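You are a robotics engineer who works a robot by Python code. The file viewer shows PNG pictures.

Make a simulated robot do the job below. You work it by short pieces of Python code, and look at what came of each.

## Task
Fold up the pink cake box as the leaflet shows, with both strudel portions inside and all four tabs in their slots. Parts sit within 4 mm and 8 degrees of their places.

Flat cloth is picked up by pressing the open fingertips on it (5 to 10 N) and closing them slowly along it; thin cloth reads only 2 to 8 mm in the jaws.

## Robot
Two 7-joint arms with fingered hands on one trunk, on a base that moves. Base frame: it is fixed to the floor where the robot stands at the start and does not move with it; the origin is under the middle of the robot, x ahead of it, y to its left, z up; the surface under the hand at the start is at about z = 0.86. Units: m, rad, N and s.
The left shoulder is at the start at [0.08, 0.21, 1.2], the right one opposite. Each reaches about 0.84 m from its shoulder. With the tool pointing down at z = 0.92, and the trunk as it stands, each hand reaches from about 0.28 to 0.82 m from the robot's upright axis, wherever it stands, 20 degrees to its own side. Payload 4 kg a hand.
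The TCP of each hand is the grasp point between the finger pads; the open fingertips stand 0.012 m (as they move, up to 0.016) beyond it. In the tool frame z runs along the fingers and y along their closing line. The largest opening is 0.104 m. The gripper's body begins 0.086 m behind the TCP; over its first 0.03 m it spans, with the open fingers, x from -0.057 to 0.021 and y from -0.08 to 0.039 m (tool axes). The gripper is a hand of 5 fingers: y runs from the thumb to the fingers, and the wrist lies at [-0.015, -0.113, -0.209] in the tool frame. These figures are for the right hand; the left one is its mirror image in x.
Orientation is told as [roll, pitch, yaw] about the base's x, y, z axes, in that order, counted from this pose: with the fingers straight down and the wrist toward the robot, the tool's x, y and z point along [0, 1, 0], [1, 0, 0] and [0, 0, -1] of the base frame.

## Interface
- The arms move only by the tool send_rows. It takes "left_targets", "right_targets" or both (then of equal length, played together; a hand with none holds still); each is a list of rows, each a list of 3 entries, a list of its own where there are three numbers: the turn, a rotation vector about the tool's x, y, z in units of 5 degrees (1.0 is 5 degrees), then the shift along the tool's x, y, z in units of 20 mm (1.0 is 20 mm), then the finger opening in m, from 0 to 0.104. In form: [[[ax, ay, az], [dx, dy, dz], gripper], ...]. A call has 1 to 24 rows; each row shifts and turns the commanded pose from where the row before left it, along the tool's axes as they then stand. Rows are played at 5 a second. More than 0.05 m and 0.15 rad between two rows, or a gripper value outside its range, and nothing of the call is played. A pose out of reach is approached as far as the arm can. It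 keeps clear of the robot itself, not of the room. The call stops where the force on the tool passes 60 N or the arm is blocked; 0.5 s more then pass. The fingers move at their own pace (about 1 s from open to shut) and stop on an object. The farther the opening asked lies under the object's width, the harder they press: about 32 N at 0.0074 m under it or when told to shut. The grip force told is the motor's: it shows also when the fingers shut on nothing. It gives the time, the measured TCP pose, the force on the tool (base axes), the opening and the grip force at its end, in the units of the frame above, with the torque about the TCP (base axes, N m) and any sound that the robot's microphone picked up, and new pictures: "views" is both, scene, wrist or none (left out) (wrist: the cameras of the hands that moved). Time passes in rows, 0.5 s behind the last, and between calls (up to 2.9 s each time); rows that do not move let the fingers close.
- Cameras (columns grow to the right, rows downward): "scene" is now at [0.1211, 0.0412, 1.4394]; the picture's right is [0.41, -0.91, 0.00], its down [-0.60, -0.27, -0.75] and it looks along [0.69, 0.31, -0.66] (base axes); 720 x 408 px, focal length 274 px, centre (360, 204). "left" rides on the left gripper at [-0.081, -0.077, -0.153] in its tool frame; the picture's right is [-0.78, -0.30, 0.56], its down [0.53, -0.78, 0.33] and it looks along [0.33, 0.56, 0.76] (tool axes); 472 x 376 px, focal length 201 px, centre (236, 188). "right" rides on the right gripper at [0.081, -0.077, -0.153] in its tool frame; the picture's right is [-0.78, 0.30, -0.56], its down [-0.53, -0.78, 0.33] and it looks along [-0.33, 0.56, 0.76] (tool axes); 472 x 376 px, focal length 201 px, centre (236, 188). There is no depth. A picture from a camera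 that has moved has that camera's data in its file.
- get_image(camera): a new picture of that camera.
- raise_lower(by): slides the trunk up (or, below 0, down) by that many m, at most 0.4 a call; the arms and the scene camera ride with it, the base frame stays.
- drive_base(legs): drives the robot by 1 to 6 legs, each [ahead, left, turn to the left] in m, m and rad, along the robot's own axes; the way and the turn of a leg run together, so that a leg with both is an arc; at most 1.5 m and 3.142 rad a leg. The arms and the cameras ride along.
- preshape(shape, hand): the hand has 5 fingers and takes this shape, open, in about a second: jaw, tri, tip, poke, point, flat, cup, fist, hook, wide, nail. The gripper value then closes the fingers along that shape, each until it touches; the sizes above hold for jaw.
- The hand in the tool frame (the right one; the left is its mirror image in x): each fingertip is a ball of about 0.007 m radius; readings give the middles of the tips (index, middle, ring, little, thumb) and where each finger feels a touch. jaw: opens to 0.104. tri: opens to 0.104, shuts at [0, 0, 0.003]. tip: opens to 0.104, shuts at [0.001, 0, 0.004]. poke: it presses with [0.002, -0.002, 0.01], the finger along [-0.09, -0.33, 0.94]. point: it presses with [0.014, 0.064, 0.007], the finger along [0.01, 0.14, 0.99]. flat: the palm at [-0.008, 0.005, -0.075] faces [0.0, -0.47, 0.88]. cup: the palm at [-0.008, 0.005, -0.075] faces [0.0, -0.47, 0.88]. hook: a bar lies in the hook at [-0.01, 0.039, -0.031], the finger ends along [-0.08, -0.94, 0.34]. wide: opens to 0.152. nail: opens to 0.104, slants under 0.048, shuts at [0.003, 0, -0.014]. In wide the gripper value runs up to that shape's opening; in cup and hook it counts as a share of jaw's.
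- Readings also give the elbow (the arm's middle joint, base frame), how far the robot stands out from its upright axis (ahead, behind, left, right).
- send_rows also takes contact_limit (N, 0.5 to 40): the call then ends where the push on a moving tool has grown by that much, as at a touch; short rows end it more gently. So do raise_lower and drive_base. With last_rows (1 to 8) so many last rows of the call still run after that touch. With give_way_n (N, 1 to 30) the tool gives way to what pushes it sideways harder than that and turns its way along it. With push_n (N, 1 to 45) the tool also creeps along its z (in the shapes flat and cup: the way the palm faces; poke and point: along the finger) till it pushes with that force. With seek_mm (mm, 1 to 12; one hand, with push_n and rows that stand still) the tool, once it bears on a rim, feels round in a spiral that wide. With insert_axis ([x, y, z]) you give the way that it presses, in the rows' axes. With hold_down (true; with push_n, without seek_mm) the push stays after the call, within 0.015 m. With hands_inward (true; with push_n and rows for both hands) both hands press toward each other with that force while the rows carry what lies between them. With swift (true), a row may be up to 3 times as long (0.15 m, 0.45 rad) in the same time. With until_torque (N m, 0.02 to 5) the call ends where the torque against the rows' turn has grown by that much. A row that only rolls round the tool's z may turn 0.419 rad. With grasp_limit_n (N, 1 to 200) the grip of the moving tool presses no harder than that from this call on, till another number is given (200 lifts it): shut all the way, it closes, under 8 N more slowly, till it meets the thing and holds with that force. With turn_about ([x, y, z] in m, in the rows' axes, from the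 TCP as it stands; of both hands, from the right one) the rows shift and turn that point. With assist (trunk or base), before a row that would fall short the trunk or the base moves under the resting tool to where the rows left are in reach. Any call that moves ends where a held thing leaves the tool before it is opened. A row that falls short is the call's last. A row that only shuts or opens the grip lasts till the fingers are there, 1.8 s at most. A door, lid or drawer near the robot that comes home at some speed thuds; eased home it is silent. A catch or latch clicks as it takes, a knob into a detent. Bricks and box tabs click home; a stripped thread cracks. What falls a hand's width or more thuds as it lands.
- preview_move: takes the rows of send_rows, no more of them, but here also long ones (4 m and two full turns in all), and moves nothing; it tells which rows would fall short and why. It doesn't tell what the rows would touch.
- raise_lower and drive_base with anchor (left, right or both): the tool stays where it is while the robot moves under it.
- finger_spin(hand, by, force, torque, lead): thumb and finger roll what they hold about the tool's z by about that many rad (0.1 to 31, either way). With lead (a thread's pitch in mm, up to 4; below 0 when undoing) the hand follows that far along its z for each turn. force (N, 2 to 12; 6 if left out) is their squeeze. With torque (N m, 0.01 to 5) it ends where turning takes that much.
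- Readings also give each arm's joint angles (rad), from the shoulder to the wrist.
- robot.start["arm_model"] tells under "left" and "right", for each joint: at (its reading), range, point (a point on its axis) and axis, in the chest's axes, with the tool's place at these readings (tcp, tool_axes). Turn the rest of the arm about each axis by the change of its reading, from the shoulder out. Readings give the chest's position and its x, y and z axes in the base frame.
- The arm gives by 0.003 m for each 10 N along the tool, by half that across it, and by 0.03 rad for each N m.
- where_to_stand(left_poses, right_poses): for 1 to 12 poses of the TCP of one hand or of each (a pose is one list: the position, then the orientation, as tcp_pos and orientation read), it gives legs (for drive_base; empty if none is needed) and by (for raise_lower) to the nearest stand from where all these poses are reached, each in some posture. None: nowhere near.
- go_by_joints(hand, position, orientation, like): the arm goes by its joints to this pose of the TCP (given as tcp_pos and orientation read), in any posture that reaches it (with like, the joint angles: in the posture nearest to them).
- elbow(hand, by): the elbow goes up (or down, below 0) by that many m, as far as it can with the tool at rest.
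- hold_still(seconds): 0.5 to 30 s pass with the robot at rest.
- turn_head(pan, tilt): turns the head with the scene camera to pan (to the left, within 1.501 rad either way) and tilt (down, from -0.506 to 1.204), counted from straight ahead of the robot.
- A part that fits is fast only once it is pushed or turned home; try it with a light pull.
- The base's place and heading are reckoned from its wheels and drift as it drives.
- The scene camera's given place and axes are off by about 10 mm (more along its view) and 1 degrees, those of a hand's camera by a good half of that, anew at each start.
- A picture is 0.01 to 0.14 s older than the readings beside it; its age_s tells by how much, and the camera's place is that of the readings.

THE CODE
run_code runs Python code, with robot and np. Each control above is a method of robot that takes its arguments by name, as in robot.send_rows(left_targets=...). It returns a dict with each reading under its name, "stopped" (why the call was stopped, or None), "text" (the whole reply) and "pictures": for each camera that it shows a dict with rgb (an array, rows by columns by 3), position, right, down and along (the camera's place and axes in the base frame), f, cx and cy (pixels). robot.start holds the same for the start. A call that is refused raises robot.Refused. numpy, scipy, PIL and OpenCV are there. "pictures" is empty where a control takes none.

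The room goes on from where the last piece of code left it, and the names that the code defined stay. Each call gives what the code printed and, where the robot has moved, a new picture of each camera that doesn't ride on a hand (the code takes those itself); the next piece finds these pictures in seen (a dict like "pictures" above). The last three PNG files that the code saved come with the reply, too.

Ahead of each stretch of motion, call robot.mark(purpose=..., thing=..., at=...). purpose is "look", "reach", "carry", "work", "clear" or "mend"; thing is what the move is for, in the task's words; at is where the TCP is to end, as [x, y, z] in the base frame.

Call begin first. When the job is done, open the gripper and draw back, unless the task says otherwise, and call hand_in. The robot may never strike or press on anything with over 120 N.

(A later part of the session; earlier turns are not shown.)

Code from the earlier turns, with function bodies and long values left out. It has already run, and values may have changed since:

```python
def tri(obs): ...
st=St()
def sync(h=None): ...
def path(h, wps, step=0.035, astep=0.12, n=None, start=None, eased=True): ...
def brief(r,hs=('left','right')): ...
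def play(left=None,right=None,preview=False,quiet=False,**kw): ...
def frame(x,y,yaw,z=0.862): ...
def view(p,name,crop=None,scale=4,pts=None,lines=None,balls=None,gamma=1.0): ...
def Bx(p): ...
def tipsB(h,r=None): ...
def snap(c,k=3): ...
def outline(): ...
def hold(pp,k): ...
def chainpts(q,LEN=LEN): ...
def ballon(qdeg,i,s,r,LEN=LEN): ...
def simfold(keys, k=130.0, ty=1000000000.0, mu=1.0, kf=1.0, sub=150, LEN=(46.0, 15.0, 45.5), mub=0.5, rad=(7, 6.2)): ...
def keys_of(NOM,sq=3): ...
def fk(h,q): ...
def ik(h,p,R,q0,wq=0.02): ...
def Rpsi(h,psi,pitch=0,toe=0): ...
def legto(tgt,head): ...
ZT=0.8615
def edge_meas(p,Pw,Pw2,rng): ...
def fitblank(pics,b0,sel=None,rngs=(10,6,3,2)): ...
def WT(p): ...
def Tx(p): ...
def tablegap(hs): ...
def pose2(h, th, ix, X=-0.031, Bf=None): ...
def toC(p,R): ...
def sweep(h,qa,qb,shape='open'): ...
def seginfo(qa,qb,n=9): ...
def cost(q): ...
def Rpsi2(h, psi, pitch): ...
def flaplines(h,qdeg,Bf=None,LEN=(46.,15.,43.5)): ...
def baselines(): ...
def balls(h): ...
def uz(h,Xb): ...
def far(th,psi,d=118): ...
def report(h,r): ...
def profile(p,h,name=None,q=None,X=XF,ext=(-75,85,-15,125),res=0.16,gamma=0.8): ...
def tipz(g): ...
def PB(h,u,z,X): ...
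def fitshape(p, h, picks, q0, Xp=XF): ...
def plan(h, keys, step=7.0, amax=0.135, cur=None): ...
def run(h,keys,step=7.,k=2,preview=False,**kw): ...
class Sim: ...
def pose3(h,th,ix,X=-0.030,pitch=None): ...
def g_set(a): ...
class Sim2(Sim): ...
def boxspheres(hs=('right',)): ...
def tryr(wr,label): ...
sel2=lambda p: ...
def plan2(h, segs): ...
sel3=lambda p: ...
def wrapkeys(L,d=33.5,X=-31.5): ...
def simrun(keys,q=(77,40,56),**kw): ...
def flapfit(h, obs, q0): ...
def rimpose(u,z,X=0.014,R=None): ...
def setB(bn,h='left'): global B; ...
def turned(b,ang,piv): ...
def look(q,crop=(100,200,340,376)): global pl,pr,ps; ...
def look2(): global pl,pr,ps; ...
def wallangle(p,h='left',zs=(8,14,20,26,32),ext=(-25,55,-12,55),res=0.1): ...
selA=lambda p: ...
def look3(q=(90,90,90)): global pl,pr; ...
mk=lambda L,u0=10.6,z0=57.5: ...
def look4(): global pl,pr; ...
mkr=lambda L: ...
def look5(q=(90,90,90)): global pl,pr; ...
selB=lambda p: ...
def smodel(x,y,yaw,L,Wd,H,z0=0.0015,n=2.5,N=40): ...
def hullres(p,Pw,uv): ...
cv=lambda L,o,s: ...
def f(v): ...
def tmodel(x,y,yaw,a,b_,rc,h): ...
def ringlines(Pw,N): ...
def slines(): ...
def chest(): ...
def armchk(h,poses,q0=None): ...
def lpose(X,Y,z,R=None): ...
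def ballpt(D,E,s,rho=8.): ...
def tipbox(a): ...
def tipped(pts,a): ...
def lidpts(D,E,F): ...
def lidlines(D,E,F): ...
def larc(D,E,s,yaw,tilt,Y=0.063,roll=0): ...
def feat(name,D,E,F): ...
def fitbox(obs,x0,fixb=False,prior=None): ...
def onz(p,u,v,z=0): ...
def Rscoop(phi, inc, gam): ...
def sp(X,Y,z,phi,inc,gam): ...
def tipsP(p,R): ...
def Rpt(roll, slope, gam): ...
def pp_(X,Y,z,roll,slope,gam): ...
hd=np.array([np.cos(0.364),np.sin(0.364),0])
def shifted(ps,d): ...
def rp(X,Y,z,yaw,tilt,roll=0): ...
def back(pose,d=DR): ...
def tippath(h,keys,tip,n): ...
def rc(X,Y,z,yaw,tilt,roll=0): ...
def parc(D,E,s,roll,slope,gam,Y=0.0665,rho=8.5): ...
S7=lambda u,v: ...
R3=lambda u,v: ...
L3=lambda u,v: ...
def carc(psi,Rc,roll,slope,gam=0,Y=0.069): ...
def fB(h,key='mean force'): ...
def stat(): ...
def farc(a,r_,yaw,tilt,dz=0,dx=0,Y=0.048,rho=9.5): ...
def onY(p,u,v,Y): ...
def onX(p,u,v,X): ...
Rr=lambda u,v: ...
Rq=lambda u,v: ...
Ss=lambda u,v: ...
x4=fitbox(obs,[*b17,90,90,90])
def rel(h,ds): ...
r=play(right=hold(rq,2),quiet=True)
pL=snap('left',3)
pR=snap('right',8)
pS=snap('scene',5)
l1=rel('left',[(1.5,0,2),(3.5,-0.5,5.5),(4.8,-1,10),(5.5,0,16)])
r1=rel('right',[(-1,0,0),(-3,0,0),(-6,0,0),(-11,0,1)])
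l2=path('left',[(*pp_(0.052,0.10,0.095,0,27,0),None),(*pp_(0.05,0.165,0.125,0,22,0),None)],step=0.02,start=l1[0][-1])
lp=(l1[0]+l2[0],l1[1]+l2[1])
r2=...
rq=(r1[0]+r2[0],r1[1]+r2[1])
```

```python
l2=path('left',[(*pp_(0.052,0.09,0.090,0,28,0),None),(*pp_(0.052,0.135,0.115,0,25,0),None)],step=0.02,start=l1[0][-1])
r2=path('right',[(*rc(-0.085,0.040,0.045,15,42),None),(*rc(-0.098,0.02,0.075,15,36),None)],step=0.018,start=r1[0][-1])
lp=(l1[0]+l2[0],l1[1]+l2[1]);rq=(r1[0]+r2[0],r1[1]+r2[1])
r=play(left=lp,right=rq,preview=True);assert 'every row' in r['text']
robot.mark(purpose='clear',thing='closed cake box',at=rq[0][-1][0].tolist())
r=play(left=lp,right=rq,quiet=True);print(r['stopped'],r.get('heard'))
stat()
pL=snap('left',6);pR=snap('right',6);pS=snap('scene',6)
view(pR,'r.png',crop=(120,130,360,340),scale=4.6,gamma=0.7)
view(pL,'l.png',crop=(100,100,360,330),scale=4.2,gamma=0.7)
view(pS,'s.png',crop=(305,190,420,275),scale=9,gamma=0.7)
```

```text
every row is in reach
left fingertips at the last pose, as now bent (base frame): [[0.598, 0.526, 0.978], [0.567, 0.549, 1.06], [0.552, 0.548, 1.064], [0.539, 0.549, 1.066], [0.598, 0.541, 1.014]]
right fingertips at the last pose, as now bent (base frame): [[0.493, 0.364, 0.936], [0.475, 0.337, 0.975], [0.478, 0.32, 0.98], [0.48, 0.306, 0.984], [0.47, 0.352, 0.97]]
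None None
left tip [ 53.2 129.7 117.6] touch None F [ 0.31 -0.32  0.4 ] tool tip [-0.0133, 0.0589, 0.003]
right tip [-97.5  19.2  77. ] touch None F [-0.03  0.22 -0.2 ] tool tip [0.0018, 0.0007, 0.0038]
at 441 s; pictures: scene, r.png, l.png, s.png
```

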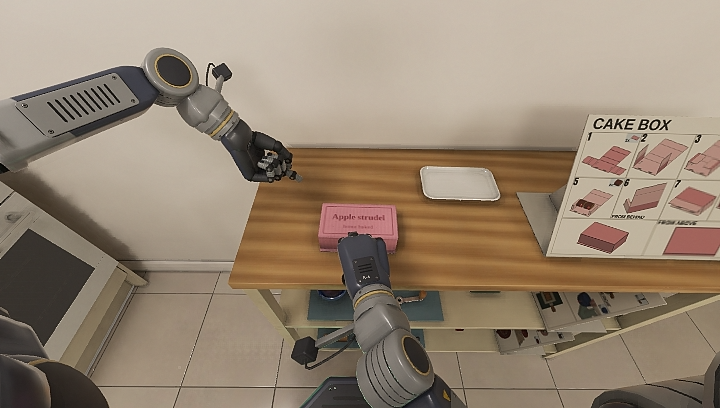

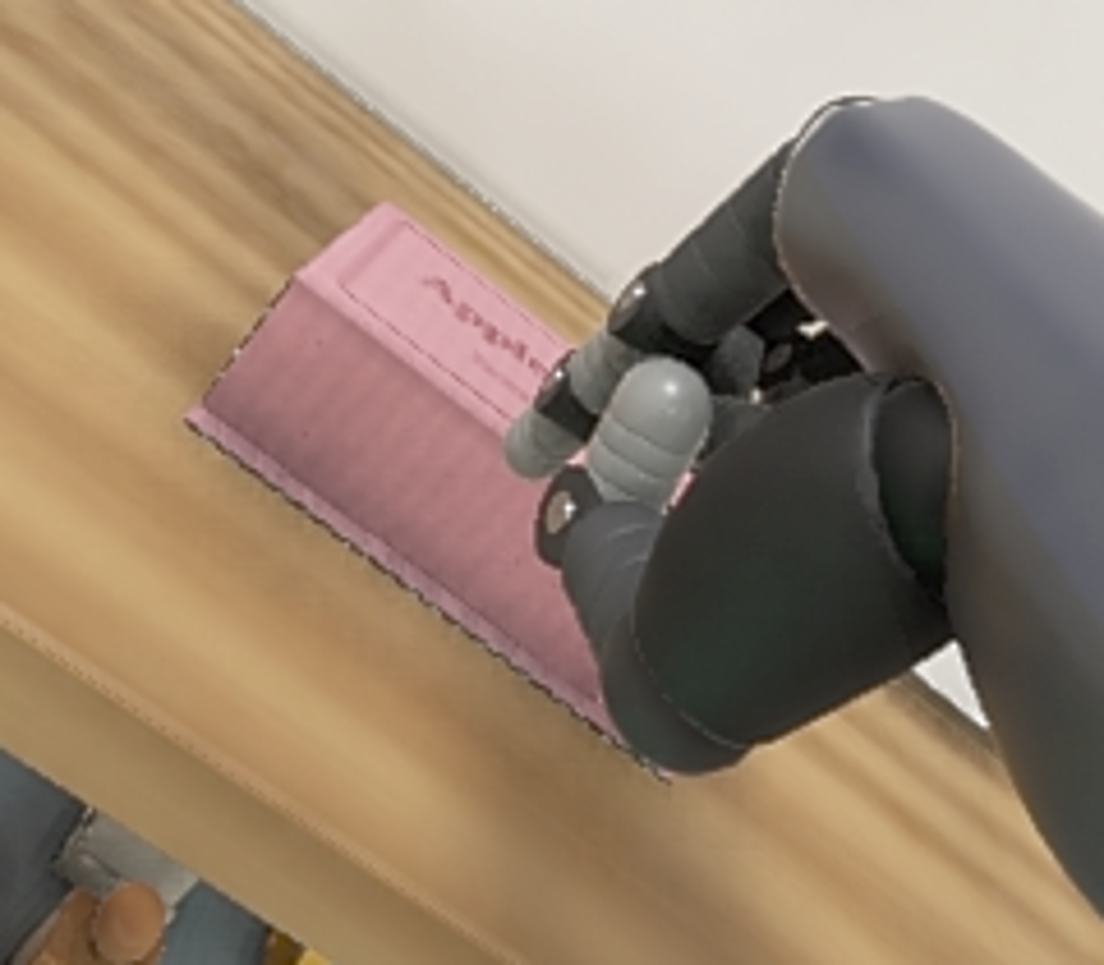

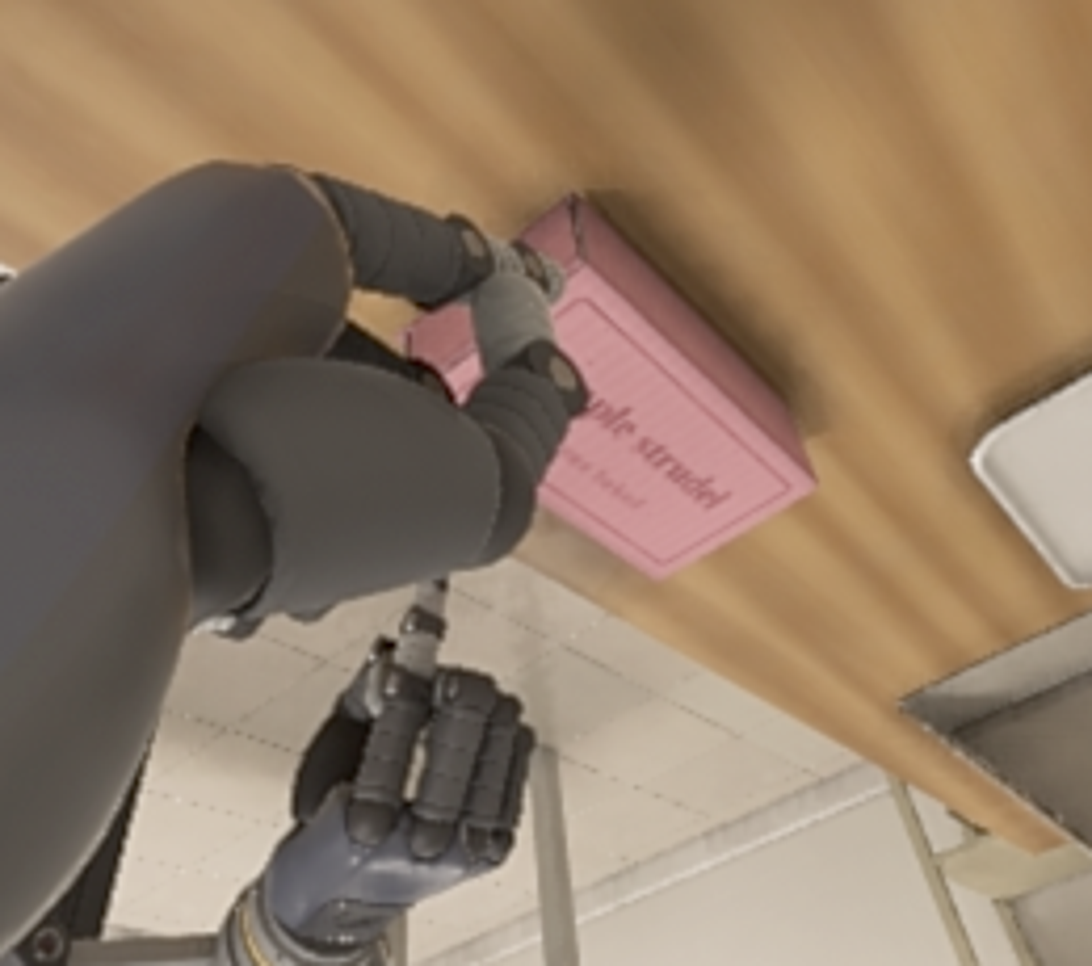

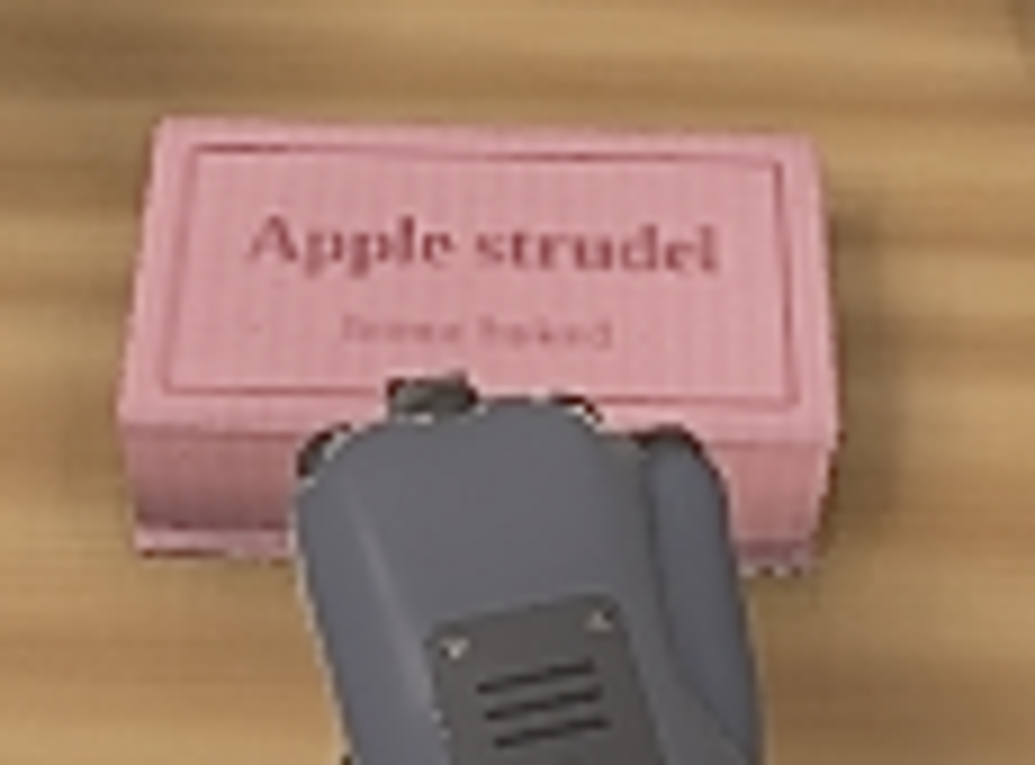

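```python
obs=[(pR,'FL',(160,220.9)),(pR,'fL',(184.1,189.6)),(pR,'EL',(203.7,173.9)),(pR,'FR',(266.1,299.6)),
(pS,'FL',(320.2,251)),(pS,'fL',(318.2,236.7)),(pS,'EL',(322.8,203.1)),(pS,'ER',(395.7,205.3)),(pS,'fR',(397.8,239.7)),(pS,'FR',(395.1,253.4)),
(pL,'DL',(237.4,145.7)),(pL,'EL',(239,162.4)),(pL,'ER',(294.8,215)),(pL,'fR',(257.1,238.1))]
x5=fitbox(obs,[*x4[:3],90,90,90]);B=frame(*x5[:3],ZT)
for nm,ob in (('flap top L',[(pR,184.1,189.6),(pS,318.2,236.7)]),('flap bottom L',[(pR,164.1,218),(pS,320.1,248.3)]),('back top L',[(pR,203.7,173.9),(pS,322.8,203.1),(pL,239,162.4)]),('back top R',[(pS,395.7,205.3),(pL,294.8,215)]),('flap top R',[(pS,397.8,239.7),(pL,257.1,238.1)])):
    X,e=tri(ob);print(nm,(Bx(X)*1000).round(1))
print('TF',Tx(B[0]).round(3),'yaw change',np.degrees(x5[2]-0.237).round(1))
robot.mark(purpose='clear',thing='closed cake box',at=(st.cmd['right'][0]-hd*0.10).tolist())
st.r=robot.drive_base(legs=[[-0.10,0,0]]);print(st.r['stopped'],st.r.get('heard'))
for h in ('right','left'):
    st.r=robot.preshape(shape='jaw',hand=h);print(st.r['stopped'],st.r.get('heard'))
brief(st.r);sync()
print((tipsB('left')*1000).round());print((tipsB('right')*1000).round())
pL=snap('left',6);pR=snap('right',6);pS=snap('scene',6)
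view(pR,'r.png',scale=2.4,gamma=0.8)
view(pL,'l.png',scale=2.4,gamma=0.8)
view(pS,'s.png',crop=(300,130,720,260),scale=3.4,gamma=0.8)
```

```text
[ 0.5944  0.3787  0.3406 91.7754 87.9623 90.    ]
[('FL', (0.3, -0.6)), ('fL', (0.2, -0.1)), ('EL', (0.7, -1.2)), ('FR', (0.2, -0.2)), ('FL', (-0.1, 0.4)), ('fL', (0.0, 0.8)), ('EL', (0.2, 0.0)), ('ER', (-0.3, -0.2)), ('fR', (0.2, 0.0)), ('FR', (0.4, 0.1)), ('DL', (-1.4, -0.3)), ('EL', (0.3, -0.1)), ('ER', (0.1, 0.3)), ('fR', (-1.0, 0.1))]
flap top L [-45.4  85.   47.2]
flap bottom L [-47.3  84.3   1. ]
back top L [45.2 84.4 47.3]
back top R [ 45.5 -85.2  47.5]
flap top R [-47.4 -84.8  48.6]
TF [ 0.11  -0.001  0.   ] yaw change 5.9
None None
None None
None None
t 444.8 stopped: None
  left p [0.5002, 0.467, 1.0357] o [0.017, 1.274, 1.903] F [0.1, -0.4, -1.2] T [0.0, -0.01, 0.01] w 0.0942 gf 0.0
  right p [0.4006, 0.328, 0.9407] o [0.0, -0.625, 0.593] F [-0.1, 0.3, 0.6] T [-0.01, -0.02, 0.03] w 0.097 gf 0.0
[[ -54.  128.  118.]
 [ -70.  126.  124.]
 [ -86.  129.  122.]
 [-103.  142.  135.]
 [ -58.   96.  227.]]
[[-155.   35.  109.]
 [-148.   19.  110.]
 [-146.    2.  114.]
 [-155.  -16.  128.]
 [-246.    4.   43.]]
at 446 s; pictures: scene, r.png, l.png, s.png
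```

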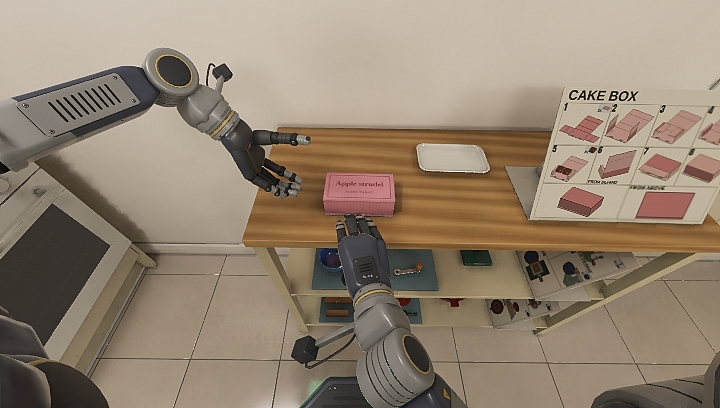

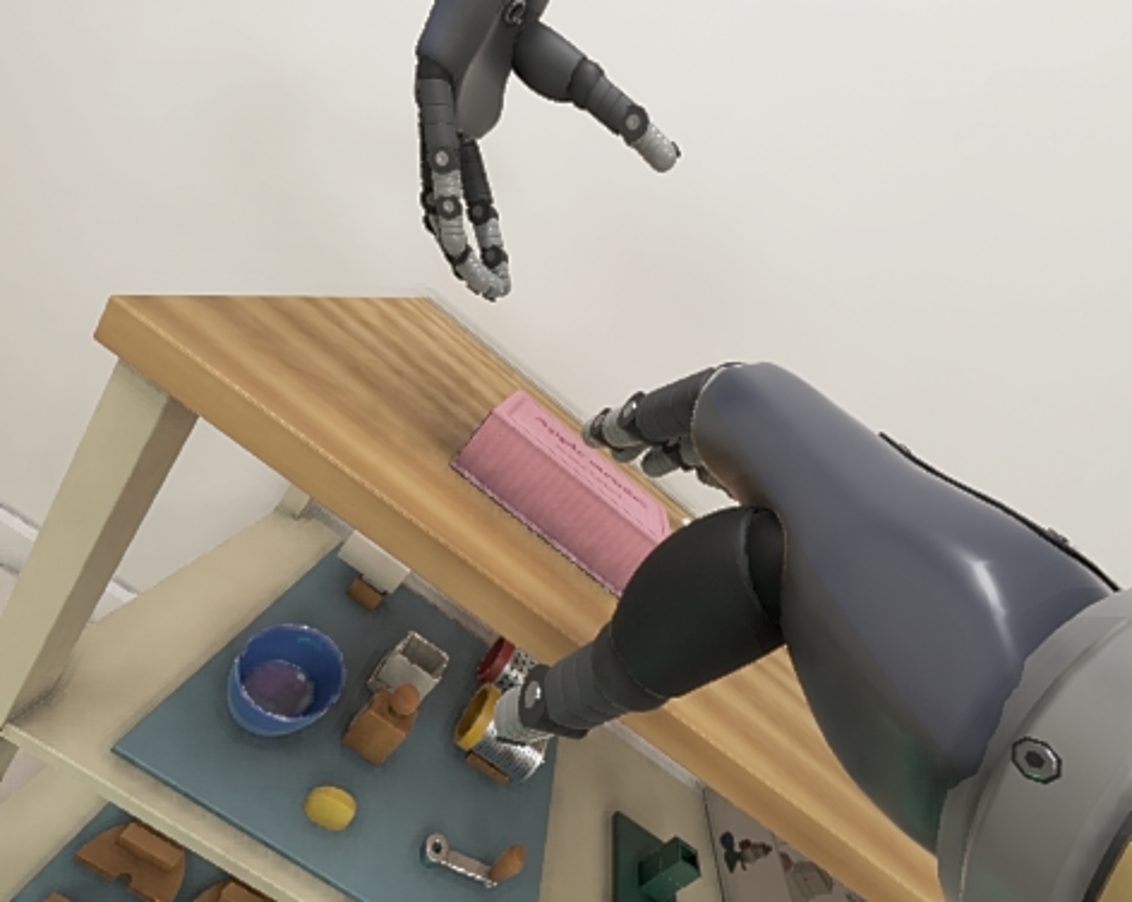

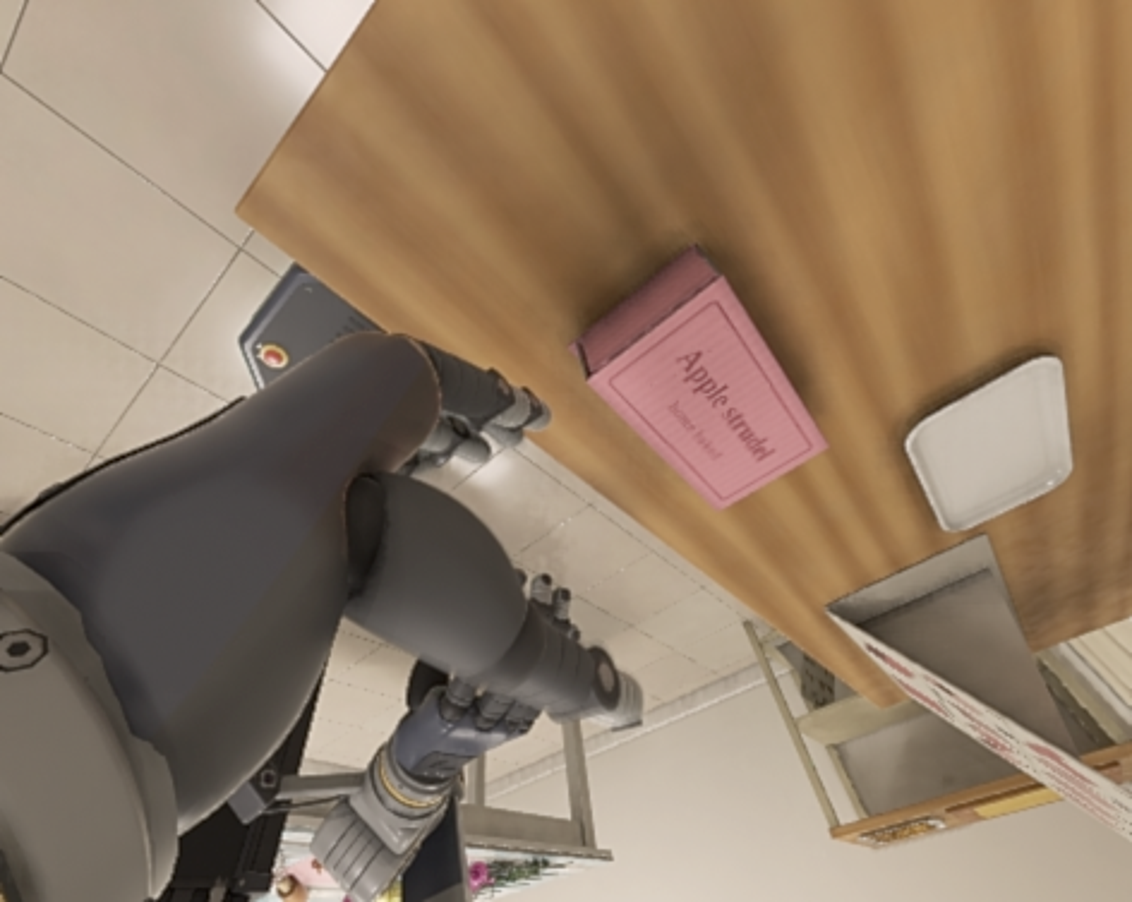

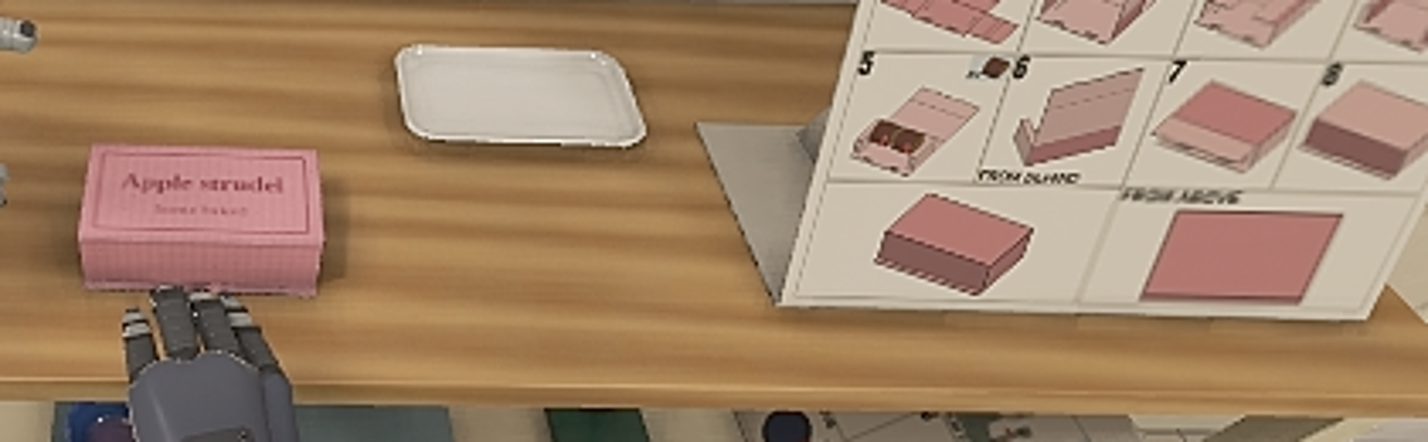

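```python
pL=snap('left',8);pR=snap('right',8);pS=snap('scene',8)
view(pL,'l.png',crop=(225,90,355,220),scale=8,gamma=0.7)
view(pR,'r.png',crop=(180,155,290,260),scale=9,gamma=0.7)
view(pS,'s.png',crop=(312,162,408,228),scale=11,gamma=0.8)
```

```text
at 450 s; pictures: l.png, r.png, s.png
```

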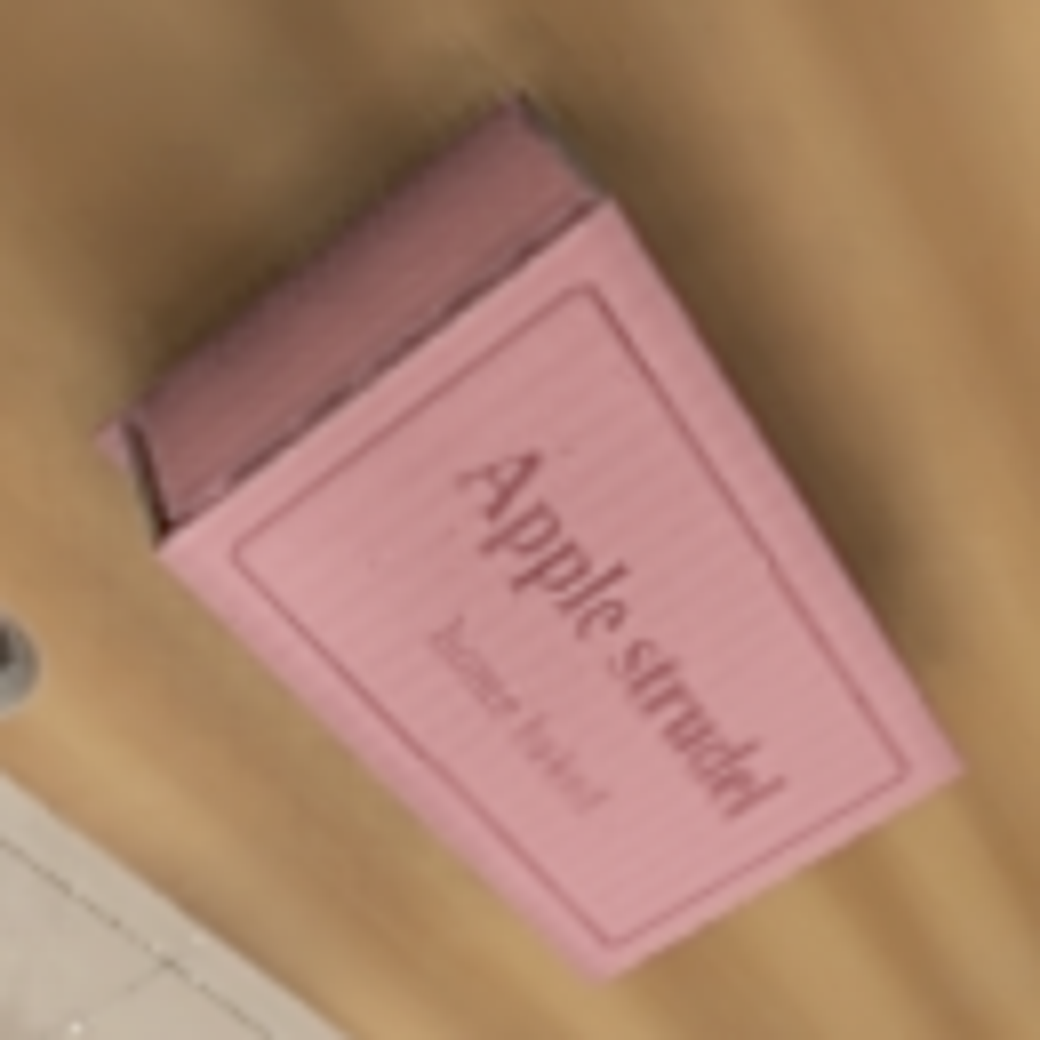

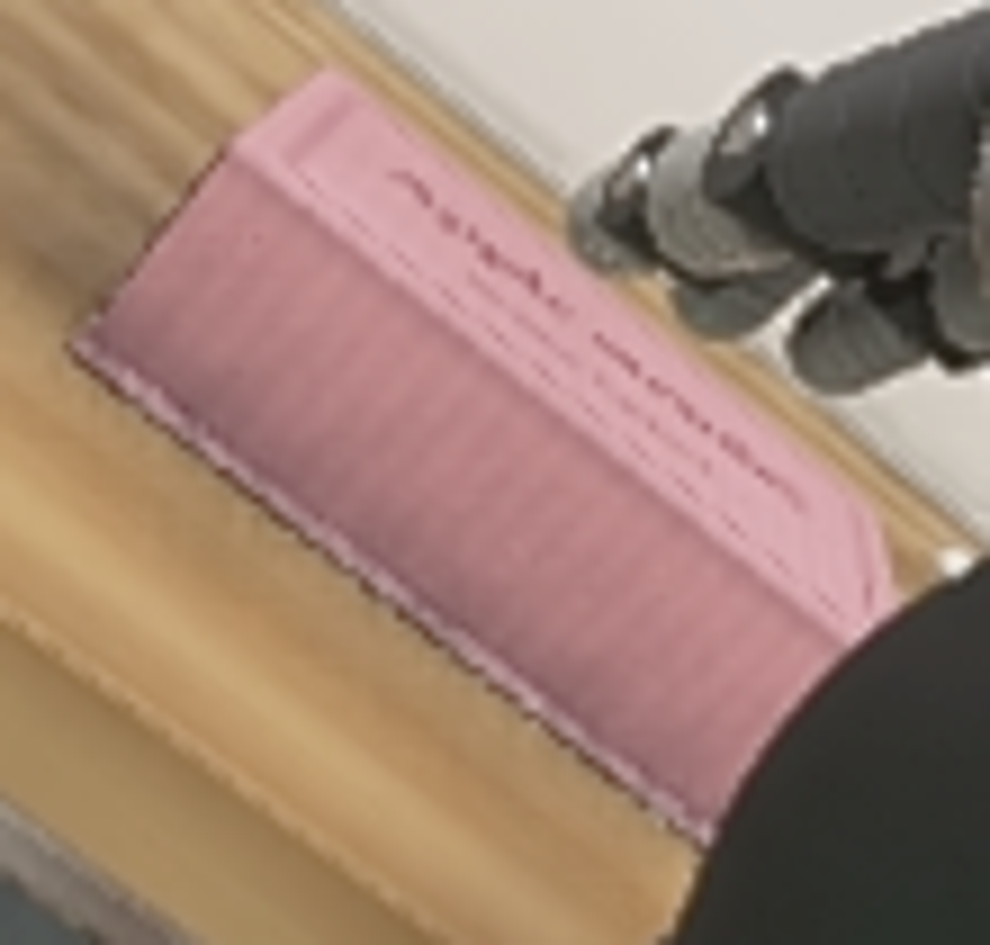

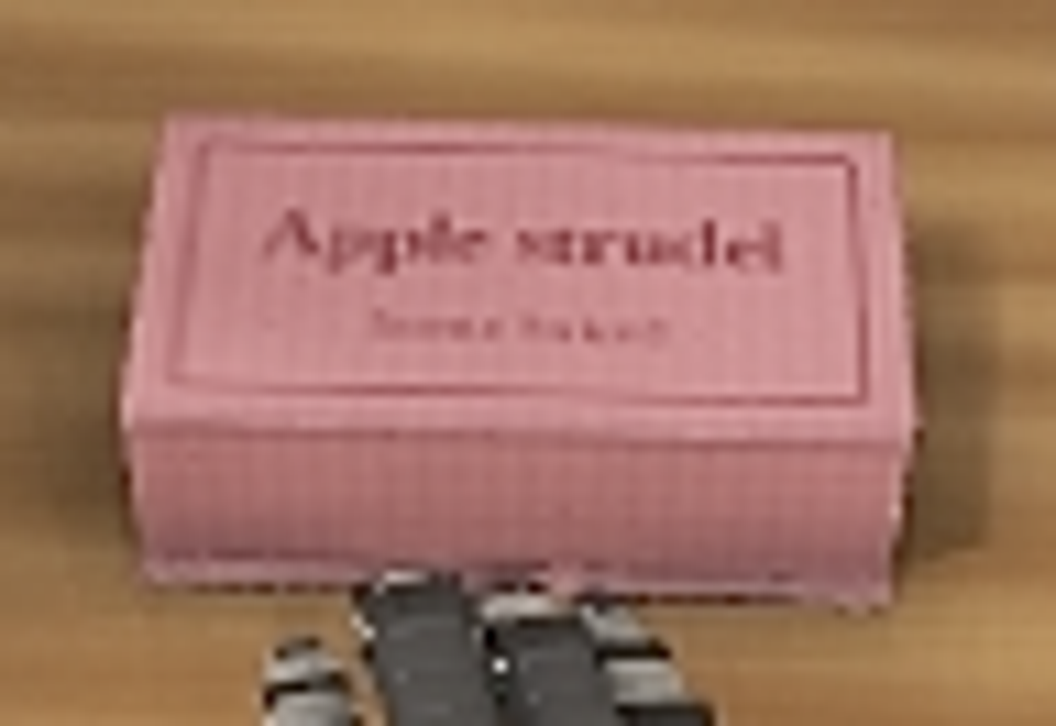

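Request:
hand_in()

```text
Handed in.
```

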